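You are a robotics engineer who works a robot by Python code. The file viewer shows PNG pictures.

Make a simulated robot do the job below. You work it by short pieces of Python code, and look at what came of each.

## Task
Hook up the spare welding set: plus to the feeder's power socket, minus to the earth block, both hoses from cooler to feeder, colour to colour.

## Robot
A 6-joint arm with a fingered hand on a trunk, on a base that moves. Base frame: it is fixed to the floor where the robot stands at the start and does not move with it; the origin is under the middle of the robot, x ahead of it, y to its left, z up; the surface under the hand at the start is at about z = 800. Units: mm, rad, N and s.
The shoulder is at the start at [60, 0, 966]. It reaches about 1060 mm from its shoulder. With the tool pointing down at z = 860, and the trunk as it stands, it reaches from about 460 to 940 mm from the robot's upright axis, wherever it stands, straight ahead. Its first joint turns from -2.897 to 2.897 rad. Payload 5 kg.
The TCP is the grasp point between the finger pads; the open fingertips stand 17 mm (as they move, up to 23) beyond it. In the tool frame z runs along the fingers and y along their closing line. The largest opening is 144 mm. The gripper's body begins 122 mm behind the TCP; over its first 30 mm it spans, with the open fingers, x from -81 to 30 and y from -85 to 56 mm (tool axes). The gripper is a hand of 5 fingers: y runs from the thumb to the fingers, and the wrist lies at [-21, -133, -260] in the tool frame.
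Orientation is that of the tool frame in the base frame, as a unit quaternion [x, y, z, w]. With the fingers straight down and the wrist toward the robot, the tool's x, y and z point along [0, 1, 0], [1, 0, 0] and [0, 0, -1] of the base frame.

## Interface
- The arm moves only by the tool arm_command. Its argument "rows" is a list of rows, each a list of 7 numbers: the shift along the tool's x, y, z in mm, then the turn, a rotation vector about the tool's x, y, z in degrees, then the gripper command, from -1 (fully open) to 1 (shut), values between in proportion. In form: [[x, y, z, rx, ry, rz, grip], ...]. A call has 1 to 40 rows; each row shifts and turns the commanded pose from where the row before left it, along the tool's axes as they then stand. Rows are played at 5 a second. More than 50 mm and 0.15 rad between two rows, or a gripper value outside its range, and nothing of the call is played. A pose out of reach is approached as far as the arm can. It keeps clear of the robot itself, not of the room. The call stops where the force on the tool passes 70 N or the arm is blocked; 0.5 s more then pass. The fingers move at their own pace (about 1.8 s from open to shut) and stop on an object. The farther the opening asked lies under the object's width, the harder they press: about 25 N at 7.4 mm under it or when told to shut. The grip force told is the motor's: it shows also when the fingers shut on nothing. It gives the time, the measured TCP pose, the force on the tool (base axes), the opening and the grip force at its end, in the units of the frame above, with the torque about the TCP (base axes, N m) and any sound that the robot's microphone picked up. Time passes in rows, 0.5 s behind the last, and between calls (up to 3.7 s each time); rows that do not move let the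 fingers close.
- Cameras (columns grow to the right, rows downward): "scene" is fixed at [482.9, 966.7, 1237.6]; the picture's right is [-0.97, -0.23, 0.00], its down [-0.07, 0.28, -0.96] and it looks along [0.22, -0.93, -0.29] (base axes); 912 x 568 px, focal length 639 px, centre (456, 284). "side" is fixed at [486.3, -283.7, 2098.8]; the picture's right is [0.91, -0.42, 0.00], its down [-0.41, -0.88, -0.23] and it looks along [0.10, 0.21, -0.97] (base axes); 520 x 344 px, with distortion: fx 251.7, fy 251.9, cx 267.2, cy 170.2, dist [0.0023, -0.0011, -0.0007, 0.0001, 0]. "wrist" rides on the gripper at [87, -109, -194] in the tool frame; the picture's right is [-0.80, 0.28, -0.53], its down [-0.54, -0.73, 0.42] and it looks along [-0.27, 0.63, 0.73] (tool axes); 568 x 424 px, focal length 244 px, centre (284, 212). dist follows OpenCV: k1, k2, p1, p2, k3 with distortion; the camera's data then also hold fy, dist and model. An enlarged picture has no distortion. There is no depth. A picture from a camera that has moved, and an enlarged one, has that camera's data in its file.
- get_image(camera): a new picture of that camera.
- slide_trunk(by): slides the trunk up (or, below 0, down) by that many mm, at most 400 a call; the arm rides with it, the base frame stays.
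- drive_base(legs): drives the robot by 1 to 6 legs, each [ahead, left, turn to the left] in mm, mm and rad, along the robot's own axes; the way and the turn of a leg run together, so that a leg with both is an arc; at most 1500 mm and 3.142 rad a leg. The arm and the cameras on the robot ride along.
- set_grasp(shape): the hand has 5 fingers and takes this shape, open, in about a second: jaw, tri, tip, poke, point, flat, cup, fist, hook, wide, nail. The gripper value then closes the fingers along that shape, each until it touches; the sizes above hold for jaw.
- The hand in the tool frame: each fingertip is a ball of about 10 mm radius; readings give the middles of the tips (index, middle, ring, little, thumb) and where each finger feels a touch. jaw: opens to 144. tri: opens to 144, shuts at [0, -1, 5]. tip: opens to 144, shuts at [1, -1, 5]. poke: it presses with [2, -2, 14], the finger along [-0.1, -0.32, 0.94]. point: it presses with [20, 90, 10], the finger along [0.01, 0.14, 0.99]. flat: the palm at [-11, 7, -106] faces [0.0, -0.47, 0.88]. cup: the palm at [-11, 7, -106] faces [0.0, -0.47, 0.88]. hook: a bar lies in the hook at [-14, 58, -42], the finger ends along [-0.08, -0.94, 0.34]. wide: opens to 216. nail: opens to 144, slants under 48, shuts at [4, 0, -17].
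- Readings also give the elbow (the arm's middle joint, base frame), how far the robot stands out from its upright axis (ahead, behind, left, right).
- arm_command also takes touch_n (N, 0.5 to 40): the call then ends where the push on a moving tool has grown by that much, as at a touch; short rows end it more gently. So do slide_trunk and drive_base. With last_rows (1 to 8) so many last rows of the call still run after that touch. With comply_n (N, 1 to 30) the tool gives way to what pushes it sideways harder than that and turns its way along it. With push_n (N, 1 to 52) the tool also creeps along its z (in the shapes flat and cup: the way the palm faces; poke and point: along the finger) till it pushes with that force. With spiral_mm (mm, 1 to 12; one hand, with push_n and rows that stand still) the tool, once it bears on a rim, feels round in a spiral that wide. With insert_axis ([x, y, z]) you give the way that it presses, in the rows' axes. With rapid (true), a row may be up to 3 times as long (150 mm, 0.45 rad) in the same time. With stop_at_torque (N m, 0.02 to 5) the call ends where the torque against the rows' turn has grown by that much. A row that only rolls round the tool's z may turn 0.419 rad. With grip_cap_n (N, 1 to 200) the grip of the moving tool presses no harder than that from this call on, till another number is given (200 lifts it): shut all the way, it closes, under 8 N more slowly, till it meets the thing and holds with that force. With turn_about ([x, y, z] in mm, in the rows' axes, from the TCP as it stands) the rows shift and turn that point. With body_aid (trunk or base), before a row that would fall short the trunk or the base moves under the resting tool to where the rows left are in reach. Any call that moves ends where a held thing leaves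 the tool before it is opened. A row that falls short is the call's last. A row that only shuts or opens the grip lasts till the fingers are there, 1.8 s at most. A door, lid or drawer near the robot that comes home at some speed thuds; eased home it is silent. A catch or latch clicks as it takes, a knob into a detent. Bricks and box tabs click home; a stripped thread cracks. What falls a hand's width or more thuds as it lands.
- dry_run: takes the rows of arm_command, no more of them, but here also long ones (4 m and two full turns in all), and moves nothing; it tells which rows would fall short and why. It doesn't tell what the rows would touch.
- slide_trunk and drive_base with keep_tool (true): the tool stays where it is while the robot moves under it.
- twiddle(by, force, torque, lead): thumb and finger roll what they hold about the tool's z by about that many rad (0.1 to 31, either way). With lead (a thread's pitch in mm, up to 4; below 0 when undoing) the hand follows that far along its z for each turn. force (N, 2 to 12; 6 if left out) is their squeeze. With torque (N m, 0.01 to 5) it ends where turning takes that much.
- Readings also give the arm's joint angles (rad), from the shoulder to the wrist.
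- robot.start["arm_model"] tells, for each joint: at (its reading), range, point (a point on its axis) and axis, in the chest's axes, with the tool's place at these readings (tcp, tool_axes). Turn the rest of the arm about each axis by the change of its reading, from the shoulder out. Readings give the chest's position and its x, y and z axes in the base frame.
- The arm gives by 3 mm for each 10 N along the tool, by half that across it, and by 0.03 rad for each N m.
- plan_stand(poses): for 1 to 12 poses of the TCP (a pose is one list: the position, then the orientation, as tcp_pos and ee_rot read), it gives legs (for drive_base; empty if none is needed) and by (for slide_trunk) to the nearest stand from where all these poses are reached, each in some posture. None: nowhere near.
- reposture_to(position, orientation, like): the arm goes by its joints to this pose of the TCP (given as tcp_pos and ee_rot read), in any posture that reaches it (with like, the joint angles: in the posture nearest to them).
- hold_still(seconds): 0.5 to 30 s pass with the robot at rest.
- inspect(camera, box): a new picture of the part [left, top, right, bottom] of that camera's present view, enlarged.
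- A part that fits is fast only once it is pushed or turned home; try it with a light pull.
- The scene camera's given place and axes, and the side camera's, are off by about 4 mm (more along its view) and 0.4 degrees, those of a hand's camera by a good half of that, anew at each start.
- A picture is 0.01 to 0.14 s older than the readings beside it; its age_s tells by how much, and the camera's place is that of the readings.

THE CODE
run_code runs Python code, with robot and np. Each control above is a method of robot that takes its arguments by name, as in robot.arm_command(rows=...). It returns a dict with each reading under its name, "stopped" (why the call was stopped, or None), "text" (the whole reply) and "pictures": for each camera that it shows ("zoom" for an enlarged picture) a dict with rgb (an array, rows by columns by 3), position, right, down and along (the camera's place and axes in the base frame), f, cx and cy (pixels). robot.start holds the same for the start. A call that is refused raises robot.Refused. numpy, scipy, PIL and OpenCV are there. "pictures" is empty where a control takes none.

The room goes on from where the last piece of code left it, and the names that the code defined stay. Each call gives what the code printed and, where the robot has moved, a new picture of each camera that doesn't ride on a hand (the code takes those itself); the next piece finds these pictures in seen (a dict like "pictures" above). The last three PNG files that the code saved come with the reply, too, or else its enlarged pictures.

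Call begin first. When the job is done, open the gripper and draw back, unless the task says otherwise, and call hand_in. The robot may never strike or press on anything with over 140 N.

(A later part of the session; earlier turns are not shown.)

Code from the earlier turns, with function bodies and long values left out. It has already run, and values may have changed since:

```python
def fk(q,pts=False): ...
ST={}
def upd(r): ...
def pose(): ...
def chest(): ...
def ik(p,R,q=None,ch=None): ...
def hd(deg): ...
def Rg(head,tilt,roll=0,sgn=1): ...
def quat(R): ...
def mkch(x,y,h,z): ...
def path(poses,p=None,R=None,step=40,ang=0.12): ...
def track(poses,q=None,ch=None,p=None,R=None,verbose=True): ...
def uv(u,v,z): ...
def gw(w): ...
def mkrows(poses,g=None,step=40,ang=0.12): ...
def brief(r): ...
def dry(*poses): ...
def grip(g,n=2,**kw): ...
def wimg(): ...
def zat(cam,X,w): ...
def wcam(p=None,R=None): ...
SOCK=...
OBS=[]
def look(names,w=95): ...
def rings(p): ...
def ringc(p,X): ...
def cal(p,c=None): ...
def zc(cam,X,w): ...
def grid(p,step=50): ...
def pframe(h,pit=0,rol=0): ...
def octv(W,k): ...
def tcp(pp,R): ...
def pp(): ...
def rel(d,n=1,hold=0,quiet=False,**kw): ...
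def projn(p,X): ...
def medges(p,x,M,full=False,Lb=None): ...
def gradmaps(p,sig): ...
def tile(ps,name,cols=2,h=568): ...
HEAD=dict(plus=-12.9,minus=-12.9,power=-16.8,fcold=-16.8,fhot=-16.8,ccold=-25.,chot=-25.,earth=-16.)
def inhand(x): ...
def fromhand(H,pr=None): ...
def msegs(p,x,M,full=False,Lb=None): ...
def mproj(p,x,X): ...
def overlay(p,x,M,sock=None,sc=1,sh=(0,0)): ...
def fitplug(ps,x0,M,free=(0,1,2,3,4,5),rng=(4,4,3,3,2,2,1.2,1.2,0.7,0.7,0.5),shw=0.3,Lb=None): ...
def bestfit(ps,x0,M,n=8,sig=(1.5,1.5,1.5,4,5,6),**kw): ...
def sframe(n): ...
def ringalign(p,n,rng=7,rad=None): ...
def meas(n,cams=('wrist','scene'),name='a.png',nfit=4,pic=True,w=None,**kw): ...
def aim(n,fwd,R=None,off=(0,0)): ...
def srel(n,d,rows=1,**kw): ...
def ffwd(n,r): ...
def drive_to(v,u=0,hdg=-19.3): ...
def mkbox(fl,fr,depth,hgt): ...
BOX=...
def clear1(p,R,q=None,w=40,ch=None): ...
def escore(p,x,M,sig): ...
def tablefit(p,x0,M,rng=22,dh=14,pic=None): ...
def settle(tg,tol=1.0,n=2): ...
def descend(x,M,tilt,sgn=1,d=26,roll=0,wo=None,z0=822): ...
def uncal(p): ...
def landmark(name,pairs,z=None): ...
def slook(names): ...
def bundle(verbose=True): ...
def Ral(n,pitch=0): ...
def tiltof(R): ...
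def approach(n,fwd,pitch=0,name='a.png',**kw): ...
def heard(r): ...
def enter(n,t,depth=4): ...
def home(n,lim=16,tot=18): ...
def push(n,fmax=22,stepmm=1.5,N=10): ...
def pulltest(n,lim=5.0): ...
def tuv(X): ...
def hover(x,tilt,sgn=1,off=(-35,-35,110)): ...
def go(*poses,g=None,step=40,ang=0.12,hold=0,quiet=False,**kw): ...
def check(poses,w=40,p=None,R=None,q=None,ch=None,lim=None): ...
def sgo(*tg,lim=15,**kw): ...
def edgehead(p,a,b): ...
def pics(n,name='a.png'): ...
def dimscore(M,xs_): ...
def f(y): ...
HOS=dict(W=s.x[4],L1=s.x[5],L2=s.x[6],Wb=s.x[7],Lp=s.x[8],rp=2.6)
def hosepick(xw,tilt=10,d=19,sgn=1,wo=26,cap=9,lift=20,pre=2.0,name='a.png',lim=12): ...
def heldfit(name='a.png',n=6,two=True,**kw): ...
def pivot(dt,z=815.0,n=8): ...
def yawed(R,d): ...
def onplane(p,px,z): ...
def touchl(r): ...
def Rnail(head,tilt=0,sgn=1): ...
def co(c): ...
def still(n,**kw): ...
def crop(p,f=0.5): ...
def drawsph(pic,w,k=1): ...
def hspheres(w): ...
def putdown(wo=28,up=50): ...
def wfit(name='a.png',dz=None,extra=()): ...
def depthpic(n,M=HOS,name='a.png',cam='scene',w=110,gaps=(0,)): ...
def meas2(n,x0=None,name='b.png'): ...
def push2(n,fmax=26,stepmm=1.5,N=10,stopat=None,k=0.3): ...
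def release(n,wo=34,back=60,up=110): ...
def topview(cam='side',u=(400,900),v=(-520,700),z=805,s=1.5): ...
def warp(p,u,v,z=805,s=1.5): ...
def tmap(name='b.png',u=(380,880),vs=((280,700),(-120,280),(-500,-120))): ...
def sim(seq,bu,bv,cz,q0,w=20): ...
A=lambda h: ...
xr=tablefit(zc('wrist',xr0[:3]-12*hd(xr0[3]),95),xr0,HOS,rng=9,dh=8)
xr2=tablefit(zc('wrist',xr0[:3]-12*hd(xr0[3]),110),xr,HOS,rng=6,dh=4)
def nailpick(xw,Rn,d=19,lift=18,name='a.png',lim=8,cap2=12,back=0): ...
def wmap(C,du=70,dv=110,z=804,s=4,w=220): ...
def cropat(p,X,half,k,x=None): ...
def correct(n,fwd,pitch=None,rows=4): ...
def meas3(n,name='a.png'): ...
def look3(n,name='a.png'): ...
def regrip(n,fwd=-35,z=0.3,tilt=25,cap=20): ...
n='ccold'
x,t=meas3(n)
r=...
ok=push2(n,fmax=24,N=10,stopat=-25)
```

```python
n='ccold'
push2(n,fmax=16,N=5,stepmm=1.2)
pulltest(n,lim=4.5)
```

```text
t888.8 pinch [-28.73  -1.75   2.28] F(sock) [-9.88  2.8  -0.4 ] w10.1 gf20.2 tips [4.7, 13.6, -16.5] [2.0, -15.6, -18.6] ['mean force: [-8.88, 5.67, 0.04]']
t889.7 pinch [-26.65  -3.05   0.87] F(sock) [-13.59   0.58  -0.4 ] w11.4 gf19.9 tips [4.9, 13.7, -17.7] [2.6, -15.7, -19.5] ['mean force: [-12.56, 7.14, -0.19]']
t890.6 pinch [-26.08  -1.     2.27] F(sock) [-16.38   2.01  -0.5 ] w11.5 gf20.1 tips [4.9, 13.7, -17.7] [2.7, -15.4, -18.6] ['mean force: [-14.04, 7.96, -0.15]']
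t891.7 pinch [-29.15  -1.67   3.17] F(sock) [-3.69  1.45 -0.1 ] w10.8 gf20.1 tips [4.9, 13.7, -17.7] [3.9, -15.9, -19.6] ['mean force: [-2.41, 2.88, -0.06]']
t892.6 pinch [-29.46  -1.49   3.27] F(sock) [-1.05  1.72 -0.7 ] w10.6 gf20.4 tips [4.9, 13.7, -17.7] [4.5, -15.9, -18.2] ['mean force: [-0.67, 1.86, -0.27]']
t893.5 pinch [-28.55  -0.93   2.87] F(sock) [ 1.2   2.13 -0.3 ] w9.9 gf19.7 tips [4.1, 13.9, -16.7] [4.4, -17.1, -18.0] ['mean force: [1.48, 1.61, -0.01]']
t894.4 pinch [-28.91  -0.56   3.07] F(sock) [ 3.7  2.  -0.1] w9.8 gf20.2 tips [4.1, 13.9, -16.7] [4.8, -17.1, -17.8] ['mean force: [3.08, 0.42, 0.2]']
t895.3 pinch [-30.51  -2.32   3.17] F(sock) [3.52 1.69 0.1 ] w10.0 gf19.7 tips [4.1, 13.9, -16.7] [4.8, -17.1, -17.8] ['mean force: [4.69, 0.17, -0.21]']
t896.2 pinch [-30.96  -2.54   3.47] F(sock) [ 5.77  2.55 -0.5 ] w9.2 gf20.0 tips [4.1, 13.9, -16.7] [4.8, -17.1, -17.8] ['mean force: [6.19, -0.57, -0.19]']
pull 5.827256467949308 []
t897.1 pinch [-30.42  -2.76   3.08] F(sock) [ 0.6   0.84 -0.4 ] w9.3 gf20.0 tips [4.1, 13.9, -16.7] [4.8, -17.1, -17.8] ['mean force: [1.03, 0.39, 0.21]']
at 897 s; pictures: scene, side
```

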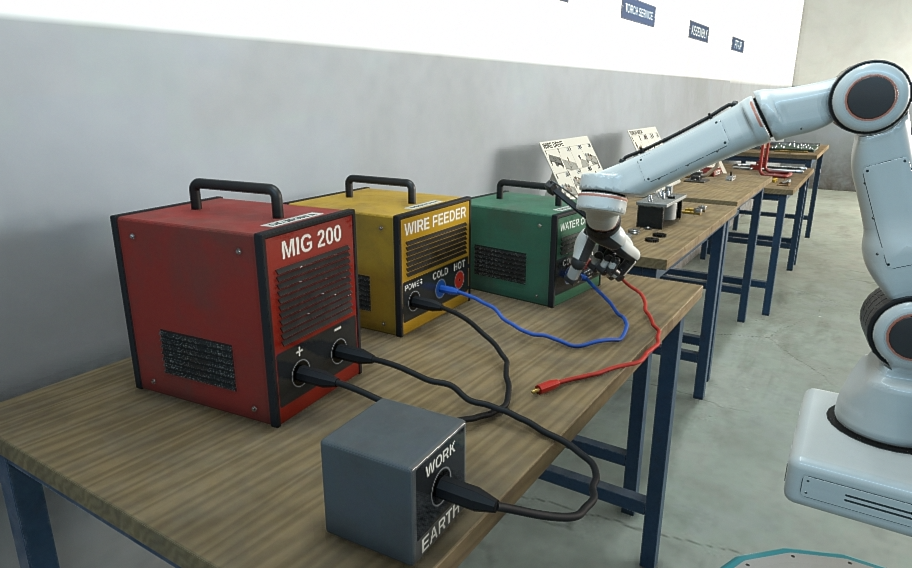

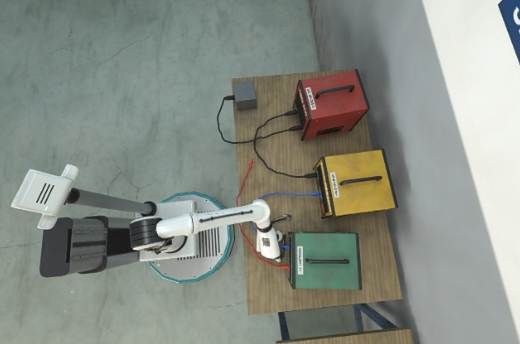

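```python
release(n,wo=30)
depthpic(n)
import inspect
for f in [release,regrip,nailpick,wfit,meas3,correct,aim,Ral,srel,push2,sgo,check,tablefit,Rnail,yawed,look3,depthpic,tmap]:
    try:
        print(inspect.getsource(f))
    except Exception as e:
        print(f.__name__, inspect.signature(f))
```

```text
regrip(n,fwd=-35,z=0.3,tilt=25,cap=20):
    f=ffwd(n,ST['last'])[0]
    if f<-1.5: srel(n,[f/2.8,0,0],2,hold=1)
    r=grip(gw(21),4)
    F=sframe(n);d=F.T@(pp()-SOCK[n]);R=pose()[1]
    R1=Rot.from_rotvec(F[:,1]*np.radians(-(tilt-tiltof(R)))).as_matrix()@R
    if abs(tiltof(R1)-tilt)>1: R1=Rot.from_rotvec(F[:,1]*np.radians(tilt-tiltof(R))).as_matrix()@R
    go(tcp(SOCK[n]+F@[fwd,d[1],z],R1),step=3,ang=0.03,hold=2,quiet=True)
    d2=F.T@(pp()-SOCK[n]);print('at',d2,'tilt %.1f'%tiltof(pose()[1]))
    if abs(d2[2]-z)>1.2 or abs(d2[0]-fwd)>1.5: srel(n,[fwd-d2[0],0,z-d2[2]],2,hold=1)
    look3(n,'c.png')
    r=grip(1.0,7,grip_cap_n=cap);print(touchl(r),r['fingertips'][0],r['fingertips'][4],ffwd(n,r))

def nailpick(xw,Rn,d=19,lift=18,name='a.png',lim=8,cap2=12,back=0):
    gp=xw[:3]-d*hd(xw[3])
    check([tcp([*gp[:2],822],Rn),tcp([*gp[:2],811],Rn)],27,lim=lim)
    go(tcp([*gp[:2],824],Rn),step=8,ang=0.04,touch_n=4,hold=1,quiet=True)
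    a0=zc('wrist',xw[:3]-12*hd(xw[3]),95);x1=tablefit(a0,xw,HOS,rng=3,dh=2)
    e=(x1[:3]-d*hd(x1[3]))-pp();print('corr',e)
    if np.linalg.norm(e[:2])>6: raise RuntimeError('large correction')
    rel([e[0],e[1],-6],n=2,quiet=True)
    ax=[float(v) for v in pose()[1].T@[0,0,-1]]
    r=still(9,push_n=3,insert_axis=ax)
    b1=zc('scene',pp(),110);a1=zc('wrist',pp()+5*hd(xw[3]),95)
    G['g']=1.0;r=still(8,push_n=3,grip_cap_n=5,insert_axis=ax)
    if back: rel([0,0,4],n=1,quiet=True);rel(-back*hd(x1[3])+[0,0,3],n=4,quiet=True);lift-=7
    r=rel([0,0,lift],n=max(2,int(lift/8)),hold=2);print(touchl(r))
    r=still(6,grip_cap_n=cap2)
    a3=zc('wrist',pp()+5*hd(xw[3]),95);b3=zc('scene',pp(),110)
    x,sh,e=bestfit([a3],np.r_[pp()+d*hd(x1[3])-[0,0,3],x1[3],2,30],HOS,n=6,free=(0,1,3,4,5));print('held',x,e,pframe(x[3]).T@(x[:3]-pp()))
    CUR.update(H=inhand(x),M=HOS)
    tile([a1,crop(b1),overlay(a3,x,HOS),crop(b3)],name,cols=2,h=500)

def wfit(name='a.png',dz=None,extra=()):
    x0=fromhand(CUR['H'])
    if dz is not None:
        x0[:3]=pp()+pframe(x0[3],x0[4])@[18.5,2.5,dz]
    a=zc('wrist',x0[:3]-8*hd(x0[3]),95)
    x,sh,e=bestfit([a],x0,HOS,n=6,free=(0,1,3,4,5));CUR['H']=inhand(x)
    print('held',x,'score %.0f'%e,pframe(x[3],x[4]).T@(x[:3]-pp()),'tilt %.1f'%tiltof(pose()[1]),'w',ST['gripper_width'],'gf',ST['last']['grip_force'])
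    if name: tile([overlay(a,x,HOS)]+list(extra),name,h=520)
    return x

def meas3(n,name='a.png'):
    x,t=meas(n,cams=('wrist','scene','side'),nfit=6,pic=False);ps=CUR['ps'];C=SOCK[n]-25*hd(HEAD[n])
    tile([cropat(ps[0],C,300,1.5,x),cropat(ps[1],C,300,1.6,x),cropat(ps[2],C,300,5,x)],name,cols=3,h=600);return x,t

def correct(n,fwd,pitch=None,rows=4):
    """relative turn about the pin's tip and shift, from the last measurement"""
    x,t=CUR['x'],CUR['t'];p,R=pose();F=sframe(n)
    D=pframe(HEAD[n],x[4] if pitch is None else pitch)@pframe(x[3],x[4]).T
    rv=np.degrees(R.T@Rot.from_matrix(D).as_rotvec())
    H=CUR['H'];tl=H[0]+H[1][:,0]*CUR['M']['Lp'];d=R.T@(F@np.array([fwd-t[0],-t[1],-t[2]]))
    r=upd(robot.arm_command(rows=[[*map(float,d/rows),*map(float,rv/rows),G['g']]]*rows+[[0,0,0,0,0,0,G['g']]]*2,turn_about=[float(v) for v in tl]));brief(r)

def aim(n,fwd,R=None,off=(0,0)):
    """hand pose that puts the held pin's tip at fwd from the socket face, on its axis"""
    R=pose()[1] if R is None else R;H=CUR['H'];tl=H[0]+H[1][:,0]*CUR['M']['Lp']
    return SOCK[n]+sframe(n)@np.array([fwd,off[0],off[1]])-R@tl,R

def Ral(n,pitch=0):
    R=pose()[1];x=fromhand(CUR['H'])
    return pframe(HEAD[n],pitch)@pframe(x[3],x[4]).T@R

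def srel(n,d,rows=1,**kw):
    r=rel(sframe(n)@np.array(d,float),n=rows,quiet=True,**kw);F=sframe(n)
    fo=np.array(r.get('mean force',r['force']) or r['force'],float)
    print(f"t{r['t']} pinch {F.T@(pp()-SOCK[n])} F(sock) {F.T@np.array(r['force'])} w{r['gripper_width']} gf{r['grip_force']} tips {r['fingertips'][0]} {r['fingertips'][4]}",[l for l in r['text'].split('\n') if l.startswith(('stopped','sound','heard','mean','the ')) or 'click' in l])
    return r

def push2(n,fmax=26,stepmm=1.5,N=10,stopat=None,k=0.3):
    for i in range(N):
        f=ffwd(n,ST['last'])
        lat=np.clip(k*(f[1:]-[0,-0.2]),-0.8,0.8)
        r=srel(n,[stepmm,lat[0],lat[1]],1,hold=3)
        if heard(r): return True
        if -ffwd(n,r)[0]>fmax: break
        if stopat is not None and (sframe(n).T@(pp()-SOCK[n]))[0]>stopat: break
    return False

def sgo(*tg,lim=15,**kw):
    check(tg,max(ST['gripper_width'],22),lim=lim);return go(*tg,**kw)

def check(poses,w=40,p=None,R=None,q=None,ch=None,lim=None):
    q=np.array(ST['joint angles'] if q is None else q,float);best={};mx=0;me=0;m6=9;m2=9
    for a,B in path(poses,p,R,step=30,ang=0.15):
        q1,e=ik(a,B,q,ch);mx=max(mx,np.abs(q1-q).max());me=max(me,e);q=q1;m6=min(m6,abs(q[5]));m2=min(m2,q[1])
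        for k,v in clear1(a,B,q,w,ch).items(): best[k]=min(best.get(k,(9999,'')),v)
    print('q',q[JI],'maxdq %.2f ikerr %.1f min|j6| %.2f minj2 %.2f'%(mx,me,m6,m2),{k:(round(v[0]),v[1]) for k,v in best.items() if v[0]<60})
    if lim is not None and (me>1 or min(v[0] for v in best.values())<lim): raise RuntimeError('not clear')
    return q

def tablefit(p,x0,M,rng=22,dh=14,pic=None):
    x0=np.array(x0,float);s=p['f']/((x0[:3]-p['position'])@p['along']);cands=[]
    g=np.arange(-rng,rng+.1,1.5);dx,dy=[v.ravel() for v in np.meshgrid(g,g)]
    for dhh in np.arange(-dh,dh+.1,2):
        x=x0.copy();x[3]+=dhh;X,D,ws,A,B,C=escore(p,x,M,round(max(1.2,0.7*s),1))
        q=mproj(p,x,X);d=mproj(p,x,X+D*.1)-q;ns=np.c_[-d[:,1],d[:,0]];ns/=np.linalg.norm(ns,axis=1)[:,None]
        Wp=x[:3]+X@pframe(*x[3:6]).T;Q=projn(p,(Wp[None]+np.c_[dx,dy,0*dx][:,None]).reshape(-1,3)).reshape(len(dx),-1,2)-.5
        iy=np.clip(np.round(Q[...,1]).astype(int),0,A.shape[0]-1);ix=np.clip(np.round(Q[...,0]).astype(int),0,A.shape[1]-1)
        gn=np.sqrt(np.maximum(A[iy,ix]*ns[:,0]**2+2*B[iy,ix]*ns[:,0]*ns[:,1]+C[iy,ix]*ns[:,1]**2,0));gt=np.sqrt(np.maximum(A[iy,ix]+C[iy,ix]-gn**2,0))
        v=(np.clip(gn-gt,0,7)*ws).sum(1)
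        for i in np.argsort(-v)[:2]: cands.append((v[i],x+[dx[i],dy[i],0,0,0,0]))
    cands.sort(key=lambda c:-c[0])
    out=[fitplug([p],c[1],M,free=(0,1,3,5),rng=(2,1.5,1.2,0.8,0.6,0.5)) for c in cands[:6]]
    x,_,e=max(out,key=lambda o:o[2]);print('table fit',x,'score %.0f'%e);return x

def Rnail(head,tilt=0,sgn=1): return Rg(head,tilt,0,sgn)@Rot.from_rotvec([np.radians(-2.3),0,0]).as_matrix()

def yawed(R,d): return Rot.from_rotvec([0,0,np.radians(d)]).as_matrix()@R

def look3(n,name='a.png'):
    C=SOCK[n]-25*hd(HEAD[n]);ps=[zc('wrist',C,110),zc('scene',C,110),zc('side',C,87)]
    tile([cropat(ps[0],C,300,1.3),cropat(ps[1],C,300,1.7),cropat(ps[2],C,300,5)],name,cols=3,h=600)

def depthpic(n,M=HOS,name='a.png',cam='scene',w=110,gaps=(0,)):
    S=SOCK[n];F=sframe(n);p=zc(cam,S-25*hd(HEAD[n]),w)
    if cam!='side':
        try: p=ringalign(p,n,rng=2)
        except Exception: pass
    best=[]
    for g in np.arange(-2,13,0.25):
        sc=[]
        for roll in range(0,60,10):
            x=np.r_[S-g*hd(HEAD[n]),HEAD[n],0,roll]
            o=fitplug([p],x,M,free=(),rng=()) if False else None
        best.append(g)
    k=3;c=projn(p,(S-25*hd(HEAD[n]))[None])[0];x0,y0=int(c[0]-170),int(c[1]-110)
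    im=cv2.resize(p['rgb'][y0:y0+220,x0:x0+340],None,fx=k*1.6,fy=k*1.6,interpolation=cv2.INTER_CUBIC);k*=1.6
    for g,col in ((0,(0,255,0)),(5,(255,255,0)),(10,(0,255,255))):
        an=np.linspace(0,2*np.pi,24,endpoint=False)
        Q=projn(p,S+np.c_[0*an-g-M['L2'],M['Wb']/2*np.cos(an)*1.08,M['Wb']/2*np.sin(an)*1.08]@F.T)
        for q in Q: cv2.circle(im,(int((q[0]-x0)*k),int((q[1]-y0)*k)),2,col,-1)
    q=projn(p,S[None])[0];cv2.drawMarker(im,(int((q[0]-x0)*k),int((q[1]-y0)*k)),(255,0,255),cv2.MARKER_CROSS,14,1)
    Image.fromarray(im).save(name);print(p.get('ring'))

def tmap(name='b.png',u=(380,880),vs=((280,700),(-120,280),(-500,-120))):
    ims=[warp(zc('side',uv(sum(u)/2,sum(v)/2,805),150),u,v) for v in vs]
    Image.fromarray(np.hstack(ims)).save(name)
at 901 s; pictures: scene, side, a.png
```

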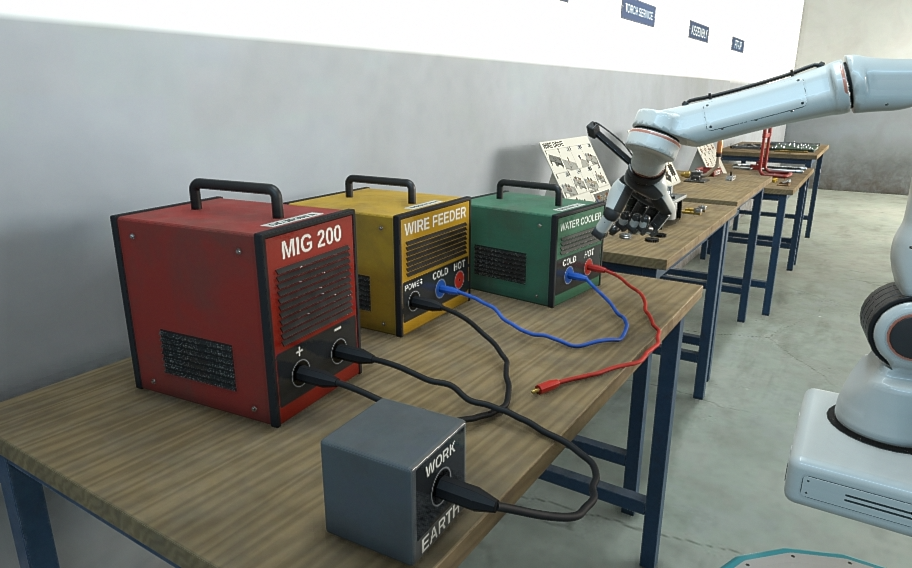

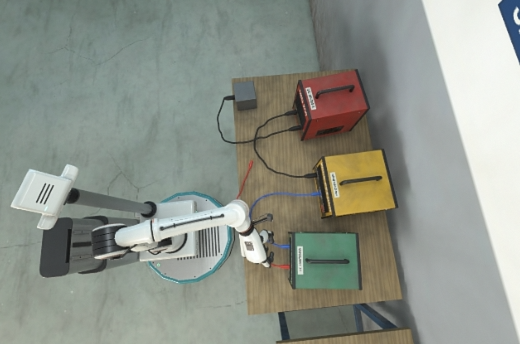

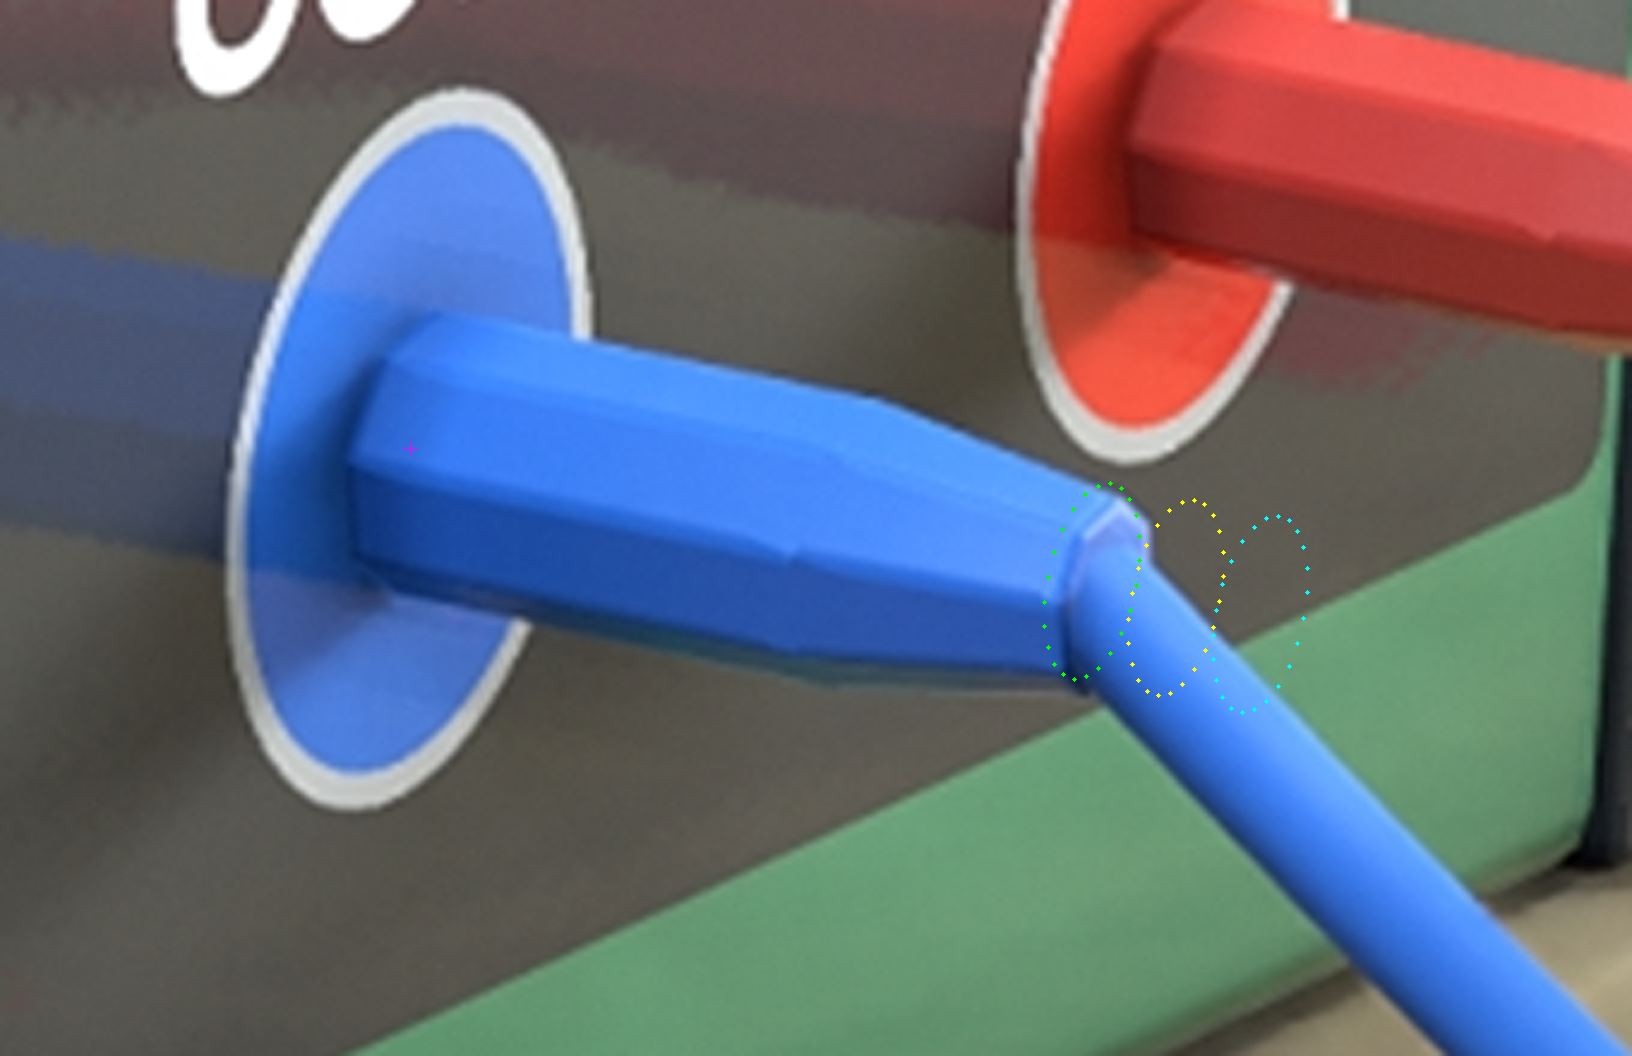

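```python
print(tuv(pp()),pp(),ST['joint angles'],tiltof(pose()[1]))
print(xr,xr2,tuv(xr2[:3]))
print(SOCK['fhot'],HEAD['fhot'],SOCK['fcold'],HEAD['fcold'],HEAD['ccold'])
tmap()
```

```text
[ 569.24 -188.32  968.6 ] [ 475.01 -365.88  968.6 ] [-0.131, -0.112, 0.0, 1.974, -1.215, 1.353, 1.909] 28.093488445116993
[566.03  68.66 807.6   51.46   0.    -5.47] [567.35  67.77 807.6   51.45   0.    -4.82] [513.07 251.48 807.6 ]
[ 777.32 -312.11  858.47] -17.507149225799495 [ 799.76 -240.24  858.44] -17.507149225799495 -25.63645198771134
(n, wo=34, back=60, up=110)
at 901 s; pictures: b.png
```

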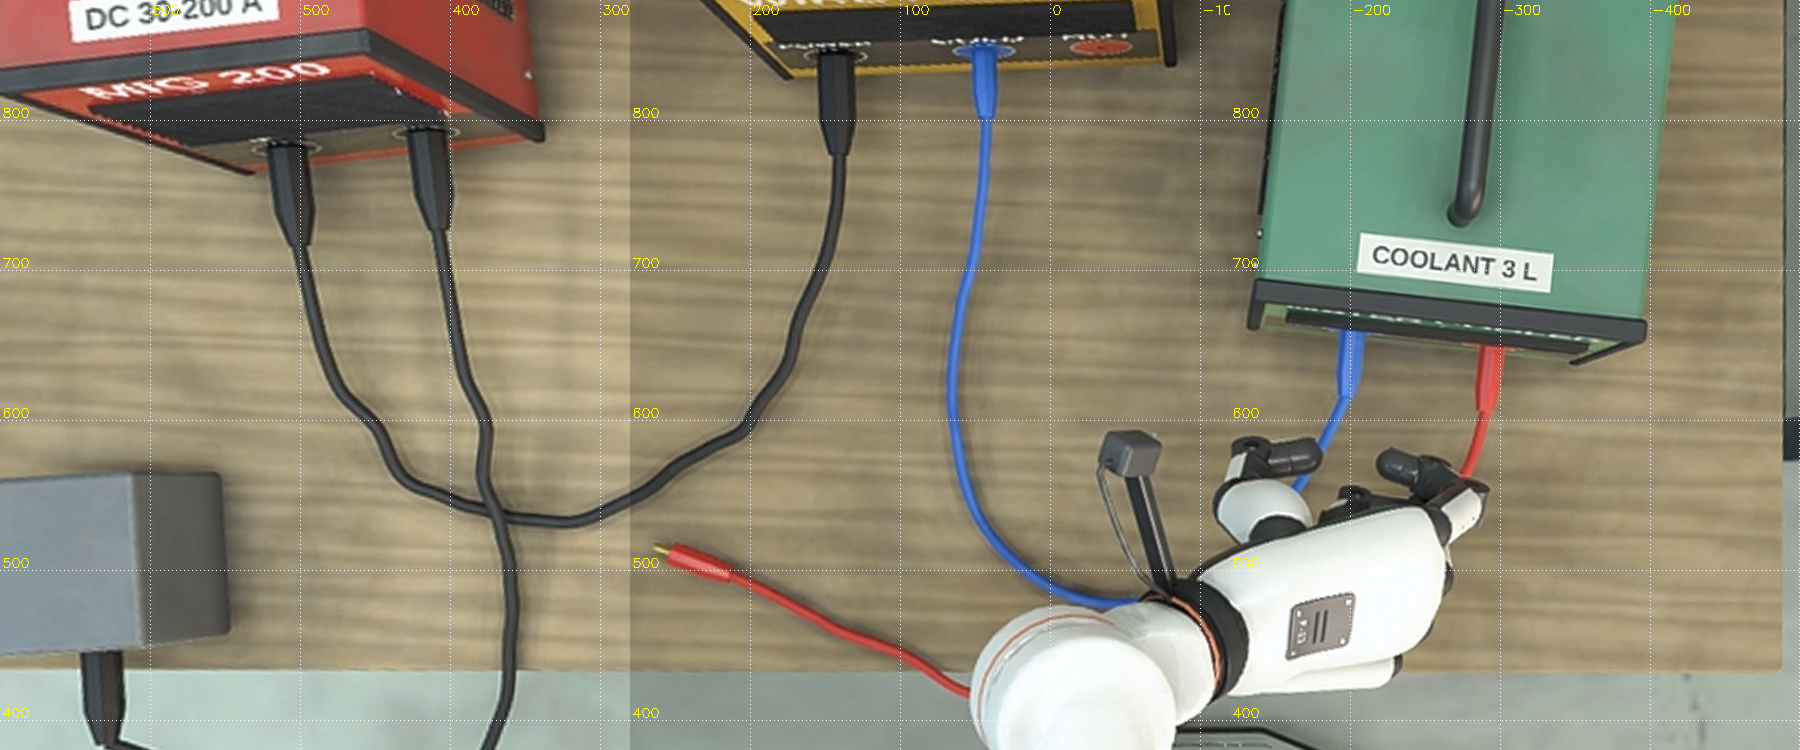

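```python
xw=xr2.copy();Rn=Rnail(xw[3],21,1);gp=xw[:3]-19*hd(xw[3])
grip(gw(25),2)
W=[tcp(uv(560,-60,980),Rnail(-10,21,1)),tcp(uv(530,120,960),Rnail(30,21,1)),tcp([*gp[:2],900],Rn),tcp([*gp[:2],855],Rn)]
check(W,25)
check(W+[tcp([*gp[:2],811],Rn)],25)
```

```text
t902.4 p[ 479.  -368.5  952.6] F[-0.1, 0.1, -0.6] M[0.01, -0.01, -0.02] w25.2 gf0.1 q[-0.13 -0.11  1.97 -1.22  1.36  1.91] stop:None ['mean force: [0.11, 0.11, -0.25]']
q [-0.76 -0.03  2.15 -1.1   0.67  1.74] maxdq 0.09 ikerr 0.0 min|j6| 0.67 minj2 -0.18 {'table': (58, 'dip')}
q [-0.76  0.04  2.2  -1.24  0.6   1.95] maxdq 0.11 ikerr 0.0 min|j6| 0.60 minj2 -0.18 {'table': (14, 'dip')}
at 902 s; pictures: scene, side
```

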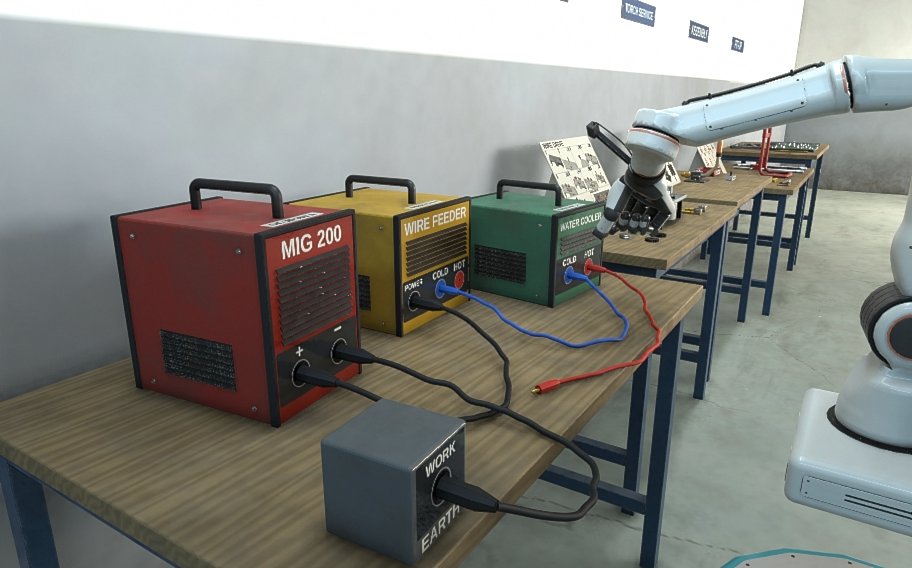

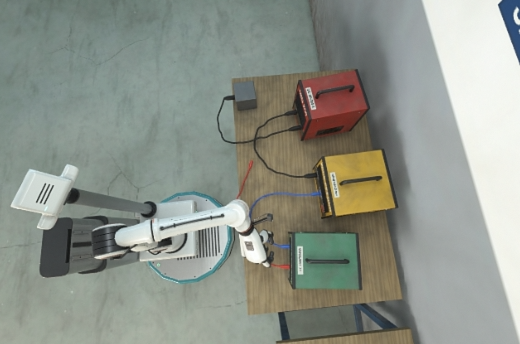

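```python
sgo(*W,step=25,ang=0.08,hold=2)
a=zc('wrist',xw[:3]-12*hd(xw[3]),130);xw=tablefit(a,xw,HOS,8,6)
b=zc('scene',xw[:3],130)
tile([overlay(a,xw,HOS),overlay(b,xw,HOS)],'a.png',h=600)
n='fhot'
for tl in (19,21,23,25):
    Rf=Rnail(HEAD[n],tl,1)
    print(tl);check([tcp([*gp[:2],885],Rn),tcp(uv(600,100,890),Rnail(10,21,1)),tcp(uv(720,-30,880),Rf),tcp(SOCK[n]-60*hd(HEAD[n]),Rf),tcp(SOCK[n]-22*hd(HEAD[n]),Rf)],22)
```

```text
q [-0.76 -0.03  2.15 -1.1   0.67  1.74] maxdq 0.09 ikerr 0.0 min|j6| 0.67 minj2 -0.18 {'table': (58, 'dip')}
t907.5 p[560.6  54.2 837.3] F[0.2, 0.3, -0.4] M[0.01, 0.01, -0.02] w25.5 gf0.0 q[-0.76 -0.02  2.14 -1.1   0.68  1.74] stop:None ['mean force: [0.3, 0.26, -0.53]']
table fit [567.15  70.74 807.6   50.05   0.     2.27] score 69
19
q [-0.28  0.8   0.96 -1.25  1.61  1.63] maxdq 0.12 ikerr 0.0 min|j6| 0.70 minj2 -0.06 {'feed': (2, 'cam'), 'cool': (31, 'mcp')}
21
q [-0.29  0.77  1.02 -1.24  1.56  1.7 ] maxdq 0.11 ikerr 0.0 min|j6| 0.70 minj2 -0.06 {'feed': (3, 'cam'), 'cool': (31, 'mcp')}
23
q [-0.29  0.75  1.07 -1.25  1.51  1.77] maxdq 0.11 ikerr 0.0 min|j6| 0.70 minj2 -0.06 {'feed': (5, 'cam'), 'cool': (30, 'mcp'), 'table': (60, 'dip')}
25
q [-0.29  0.73  1.12 -1.25  1.46  1.84] maxdq 0.10 ikerr 0.0 min|j6| 0.70 minj2 -0.06 {'feed': (9, 'cam'), 'cool': (30, 'mcp'), 'table': (58, 'dip')}
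at 908 s; pictures: scene, side, a.png
```

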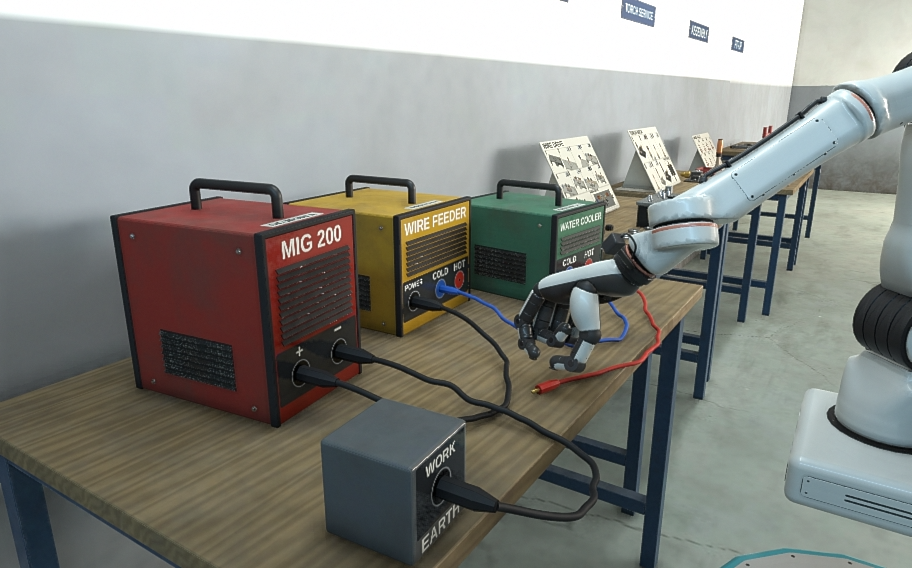

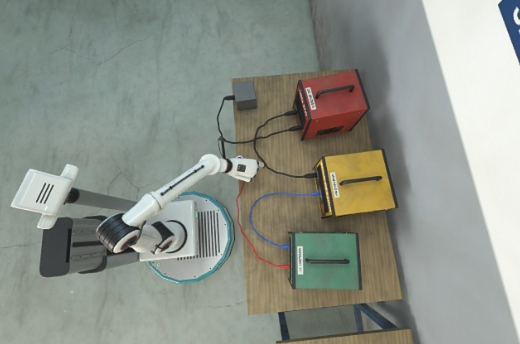

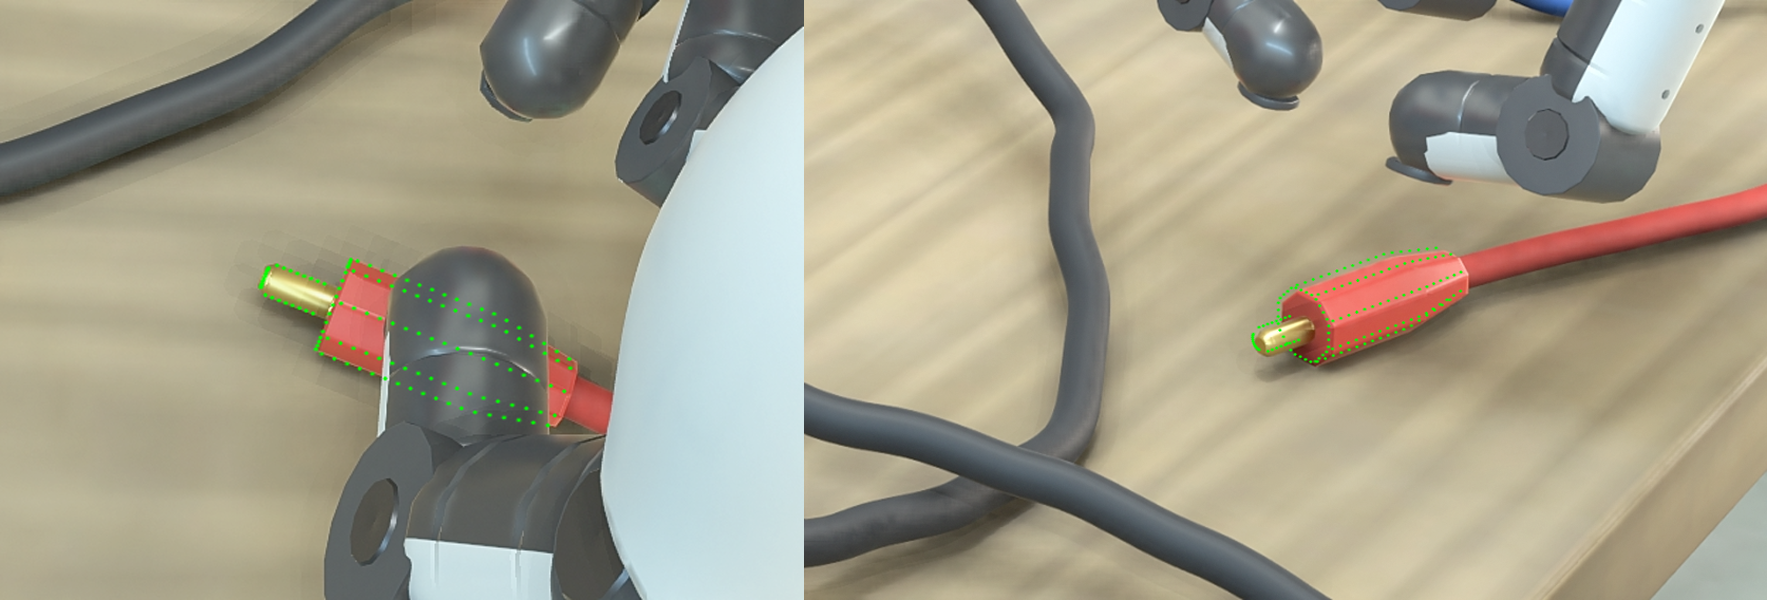

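```python
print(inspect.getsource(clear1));print(OBS);print(BOX)
for nn in ('fcold','fhot'):
  for tl in (21,25,28):
    for fw in (-35,-26,-22):
        Rf=Rnail(HEAD[nn],tl,1);p_,R_=tcp(SOCK[nn]+fw*hd(HEAD[nn]),Rf)
        cam=p_+R_@np.array([87,-109,-194.]);print(nn,tl,fw,tuv(cam),sframe(nn).T@(cam-SOCK[nn]))
```

```text
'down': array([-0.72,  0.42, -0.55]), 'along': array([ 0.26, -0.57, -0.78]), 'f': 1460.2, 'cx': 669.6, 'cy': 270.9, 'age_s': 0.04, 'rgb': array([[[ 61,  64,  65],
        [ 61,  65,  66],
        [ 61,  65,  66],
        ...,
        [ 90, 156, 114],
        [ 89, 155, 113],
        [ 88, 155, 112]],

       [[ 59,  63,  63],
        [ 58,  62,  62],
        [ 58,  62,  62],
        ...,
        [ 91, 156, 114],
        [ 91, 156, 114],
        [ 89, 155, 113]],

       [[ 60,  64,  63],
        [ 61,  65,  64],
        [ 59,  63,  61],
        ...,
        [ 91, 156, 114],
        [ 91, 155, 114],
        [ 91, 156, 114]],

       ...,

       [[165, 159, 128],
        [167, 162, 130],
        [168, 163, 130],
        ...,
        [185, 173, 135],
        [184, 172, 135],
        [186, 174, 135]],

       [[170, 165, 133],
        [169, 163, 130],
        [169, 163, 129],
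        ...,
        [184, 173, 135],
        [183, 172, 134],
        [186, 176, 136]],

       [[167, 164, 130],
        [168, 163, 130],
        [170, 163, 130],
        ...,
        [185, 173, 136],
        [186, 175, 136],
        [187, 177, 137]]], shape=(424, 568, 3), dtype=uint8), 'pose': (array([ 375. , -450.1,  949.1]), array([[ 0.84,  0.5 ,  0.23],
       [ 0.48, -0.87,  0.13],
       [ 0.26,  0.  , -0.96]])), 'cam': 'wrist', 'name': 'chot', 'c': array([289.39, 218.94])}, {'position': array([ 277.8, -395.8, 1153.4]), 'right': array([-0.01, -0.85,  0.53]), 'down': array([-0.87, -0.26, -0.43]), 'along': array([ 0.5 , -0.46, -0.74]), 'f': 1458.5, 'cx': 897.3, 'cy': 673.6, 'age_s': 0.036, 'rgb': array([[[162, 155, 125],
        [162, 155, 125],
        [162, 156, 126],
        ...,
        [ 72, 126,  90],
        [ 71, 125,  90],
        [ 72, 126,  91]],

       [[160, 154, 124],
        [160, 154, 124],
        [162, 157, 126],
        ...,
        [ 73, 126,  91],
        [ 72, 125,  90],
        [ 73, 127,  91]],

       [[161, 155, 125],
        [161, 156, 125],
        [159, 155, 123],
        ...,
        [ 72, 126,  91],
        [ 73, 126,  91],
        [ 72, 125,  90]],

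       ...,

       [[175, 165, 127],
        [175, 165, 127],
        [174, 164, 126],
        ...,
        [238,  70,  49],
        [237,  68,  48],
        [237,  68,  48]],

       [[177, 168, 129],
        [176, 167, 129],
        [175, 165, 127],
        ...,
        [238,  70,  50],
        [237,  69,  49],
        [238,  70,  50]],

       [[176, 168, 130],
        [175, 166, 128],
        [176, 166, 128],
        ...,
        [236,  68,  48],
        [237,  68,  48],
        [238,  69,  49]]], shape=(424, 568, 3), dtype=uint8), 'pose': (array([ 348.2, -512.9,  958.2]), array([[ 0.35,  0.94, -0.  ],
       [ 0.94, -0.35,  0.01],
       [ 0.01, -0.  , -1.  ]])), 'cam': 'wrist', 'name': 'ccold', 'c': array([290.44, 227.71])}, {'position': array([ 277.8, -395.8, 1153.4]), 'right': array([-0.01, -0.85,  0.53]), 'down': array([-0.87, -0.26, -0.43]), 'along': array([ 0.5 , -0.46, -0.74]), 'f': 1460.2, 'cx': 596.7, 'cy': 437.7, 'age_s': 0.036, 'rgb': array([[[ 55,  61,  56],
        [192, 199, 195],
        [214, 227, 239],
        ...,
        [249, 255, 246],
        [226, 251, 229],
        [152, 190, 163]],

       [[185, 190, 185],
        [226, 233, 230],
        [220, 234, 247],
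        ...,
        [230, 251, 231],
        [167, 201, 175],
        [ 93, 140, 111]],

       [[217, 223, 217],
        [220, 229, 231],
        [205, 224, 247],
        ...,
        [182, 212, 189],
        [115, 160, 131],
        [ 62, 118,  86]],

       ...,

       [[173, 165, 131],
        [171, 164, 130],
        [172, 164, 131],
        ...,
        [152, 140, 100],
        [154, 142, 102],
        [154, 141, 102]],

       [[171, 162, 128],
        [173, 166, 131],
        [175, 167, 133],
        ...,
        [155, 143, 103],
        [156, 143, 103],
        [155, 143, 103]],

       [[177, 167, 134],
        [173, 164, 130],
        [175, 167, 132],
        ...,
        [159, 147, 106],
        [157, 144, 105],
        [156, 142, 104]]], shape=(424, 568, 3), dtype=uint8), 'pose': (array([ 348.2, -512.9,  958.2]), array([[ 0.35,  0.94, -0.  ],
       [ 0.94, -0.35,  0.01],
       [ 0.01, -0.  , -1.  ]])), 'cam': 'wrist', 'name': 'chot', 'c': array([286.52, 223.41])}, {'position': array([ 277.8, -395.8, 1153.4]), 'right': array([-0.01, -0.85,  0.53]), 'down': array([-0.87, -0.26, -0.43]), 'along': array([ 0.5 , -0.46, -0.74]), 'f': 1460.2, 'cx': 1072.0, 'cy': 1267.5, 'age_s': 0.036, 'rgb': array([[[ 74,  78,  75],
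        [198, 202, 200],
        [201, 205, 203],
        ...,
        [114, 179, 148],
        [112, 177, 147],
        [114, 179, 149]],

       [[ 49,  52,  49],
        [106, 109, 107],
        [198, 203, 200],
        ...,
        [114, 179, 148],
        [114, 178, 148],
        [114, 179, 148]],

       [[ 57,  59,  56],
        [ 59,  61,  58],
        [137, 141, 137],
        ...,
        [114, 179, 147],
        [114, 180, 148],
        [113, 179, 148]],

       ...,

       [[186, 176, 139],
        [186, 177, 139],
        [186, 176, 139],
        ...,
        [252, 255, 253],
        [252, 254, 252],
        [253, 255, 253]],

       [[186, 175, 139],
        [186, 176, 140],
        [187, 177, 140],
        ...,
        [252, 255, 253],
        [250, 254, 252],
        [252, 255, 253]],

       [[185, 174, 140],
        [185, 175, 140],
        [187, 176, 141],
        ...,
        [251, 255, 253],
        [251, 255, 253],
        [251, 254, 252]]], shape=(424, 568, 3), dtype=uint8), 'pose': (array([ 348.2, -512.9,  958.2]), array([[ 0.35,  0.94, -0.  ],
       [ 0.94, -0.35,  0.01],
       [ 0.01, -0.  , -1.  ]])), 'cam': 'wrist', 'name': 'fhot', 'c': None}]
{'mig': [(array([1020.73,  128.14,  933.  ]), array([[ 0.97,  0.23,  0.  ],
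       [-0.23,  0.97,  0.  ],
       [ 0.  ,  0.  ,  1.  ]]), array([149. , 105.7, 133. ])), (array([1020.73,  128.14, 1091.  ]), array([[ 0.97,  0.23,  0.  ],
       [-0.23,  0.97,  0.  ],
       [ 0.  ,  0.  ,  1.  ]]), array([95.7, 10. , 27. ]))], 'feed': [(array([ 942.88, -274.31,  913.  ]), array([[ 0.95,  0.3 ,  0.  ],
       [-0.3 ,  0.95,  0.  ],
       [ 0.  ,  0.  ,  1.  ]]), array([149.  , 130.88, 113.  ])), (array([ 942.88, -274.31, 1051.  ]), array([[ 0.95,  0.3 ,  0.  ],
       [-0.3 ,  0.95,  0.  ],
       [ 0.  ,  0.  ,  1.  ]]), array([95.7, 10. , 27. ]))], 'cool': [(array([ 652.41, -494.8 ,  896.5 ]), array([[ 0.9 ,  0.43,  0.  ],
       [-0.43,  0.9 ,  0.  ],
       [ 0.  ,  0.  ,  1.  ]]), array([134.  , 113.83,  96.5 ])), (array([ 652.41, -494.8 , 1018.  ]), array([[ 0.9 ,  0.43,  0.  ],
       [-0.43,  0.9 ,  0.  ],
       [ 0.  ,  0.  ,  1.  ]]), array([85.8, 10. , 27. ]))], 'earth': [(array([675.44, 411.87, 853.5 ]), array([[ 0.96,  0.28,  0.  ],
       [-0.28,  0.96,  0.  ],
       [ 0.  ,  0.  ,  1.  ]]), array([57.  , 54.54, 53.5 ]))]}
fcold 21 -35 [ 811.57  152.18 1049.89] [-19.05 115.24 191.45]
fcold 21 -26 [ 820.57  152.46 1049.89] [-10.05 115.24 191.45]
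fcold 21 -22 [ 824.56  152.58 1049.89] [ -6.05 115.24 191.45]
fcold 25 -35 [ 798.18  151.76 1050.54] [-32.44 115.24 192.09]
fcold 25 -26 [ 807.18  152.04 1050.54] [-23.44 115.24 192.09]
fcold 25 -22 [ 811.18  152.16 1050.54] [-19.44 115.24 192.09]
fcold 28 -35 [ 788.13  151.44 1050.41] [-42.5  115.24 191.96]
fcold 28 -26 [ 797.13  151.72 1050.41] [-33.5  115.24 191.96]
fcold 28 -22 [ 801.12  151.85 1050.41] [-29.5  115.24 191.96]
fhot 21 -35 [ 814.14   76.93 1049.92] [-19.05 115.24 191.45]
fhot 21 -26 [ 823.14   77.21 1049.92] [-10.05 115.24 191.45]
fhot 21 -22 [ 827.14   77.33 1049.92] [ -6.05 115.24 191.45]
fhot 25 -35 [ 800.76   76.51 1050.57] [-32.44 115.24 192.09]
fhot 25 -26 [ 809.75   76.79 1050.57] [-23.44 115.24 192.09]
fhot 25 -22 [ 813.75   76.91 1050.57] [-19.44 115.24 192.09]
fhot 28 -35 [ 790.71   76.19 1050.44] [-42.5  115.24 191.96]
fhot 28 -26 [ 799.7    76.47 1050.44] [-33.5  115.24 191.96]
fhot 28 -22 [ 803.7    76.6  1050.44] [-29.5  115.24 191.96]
at 908 s; pictures: none, as the robot has not moved
```

```python
nailpick(xw,Rnail(xw[3],22,1),d=19)
```

```text
q [-0.77  0.04  2.2  -1.26  0.61  2.  ] maxdq 0.10 ikerr 0.0 min|j6| 0.61 minj2 0.00 {'table': (13, 'dip')}
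table fit [566.11  70.46 807.6   50.63   0.     1.69] score 71
corr [ -1.42   0.98 -17.88]
t913.2 p[556.   57.3 794.6] F[-1.1, 0.2, 4.2] M[0.05, 0.1, 0.02] w26.0 gf0.1 q[-0.76  0.03  2.21 -1.24  0.61  1.98] stop:None ['mean force: [-0.17, 0.14, 1.61]', 'touch: [-, -, -, -, [-4.1, -26.3, -6.7]]']
   [553.1   55.96 811.18] [2.9, 23.7, -16.0] [2.6, -23.5, -17.7] ['touch: [-, -, -, -, [-4.1, -26.3, -6.7]]']
t915.8 p[557.2  57.3 793.3] F[0.3, -0.7, 2.4] M[0.02, 0.03, 0.0] w10.5 gf4.6 q[-0.76  0.04  2.21 -1.25  0.61  1.98] stop:None ['mean force: [-0.22, -0.09, 2.64]', 'touch: [[3.9, 5.8, -14.7], -, -, -, [0.3, -12.1, -13.3]]']
   [554.25  55.98 809.87] [4.9, 14.2, -15.5] [4.4, -17.2, -18.0] ['touch: [[3.9, 5.8, -14.7], -, -, -, [0.3, -12.1, -13.3]]']
t916.7 p[556.6  57.  811.8] F[-0.1, 0.4, -0.3] M[-0.03, 0.0, 0.0] w10.2 gf3.5 q[-0.77  0.01  2.19 -1.19  0.63  1.9 ] stop:None ['mean force: [-0.11, 0.06, -0.22]', 'touch: [[3.7, 5.2, -15.1], -, -, -, [3.0, -8.8, -14.9]]']
['touch: [[3.7, 5.2, -15.1], -, -, -, [3.0, -8.8, -14.9]]']
t918.0 p[556.7  57.1 811.9] F[0.8, 0.0, 0.3] M[0.02, 0.0, 0.0] w8.7 gf5.0 q[-0.76  0.01  2.19 -1.19  0.63  1.9 ] stop:None ['mean force: [0.04, -0.24, -0.22]', 'touch: [[4.4, 5.0, -14.2], -, -, -, [3.1, -9.2, -15.3]]']
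   [553.75  55.78 828.47] [4.4, 14.0, -15.6] [2.7, -17.9, -18.1] ['touch: [[4.4, 5.0, -14.2], -, -, -, [3.1, -9.2, -15.3]]']
held [564.93  70.13 825.47  49.27   2.14  44.26] 95.80800681880011 [18.16  0.9  -3.  ]
at 918 s; pictures: scene, side, a.png
```

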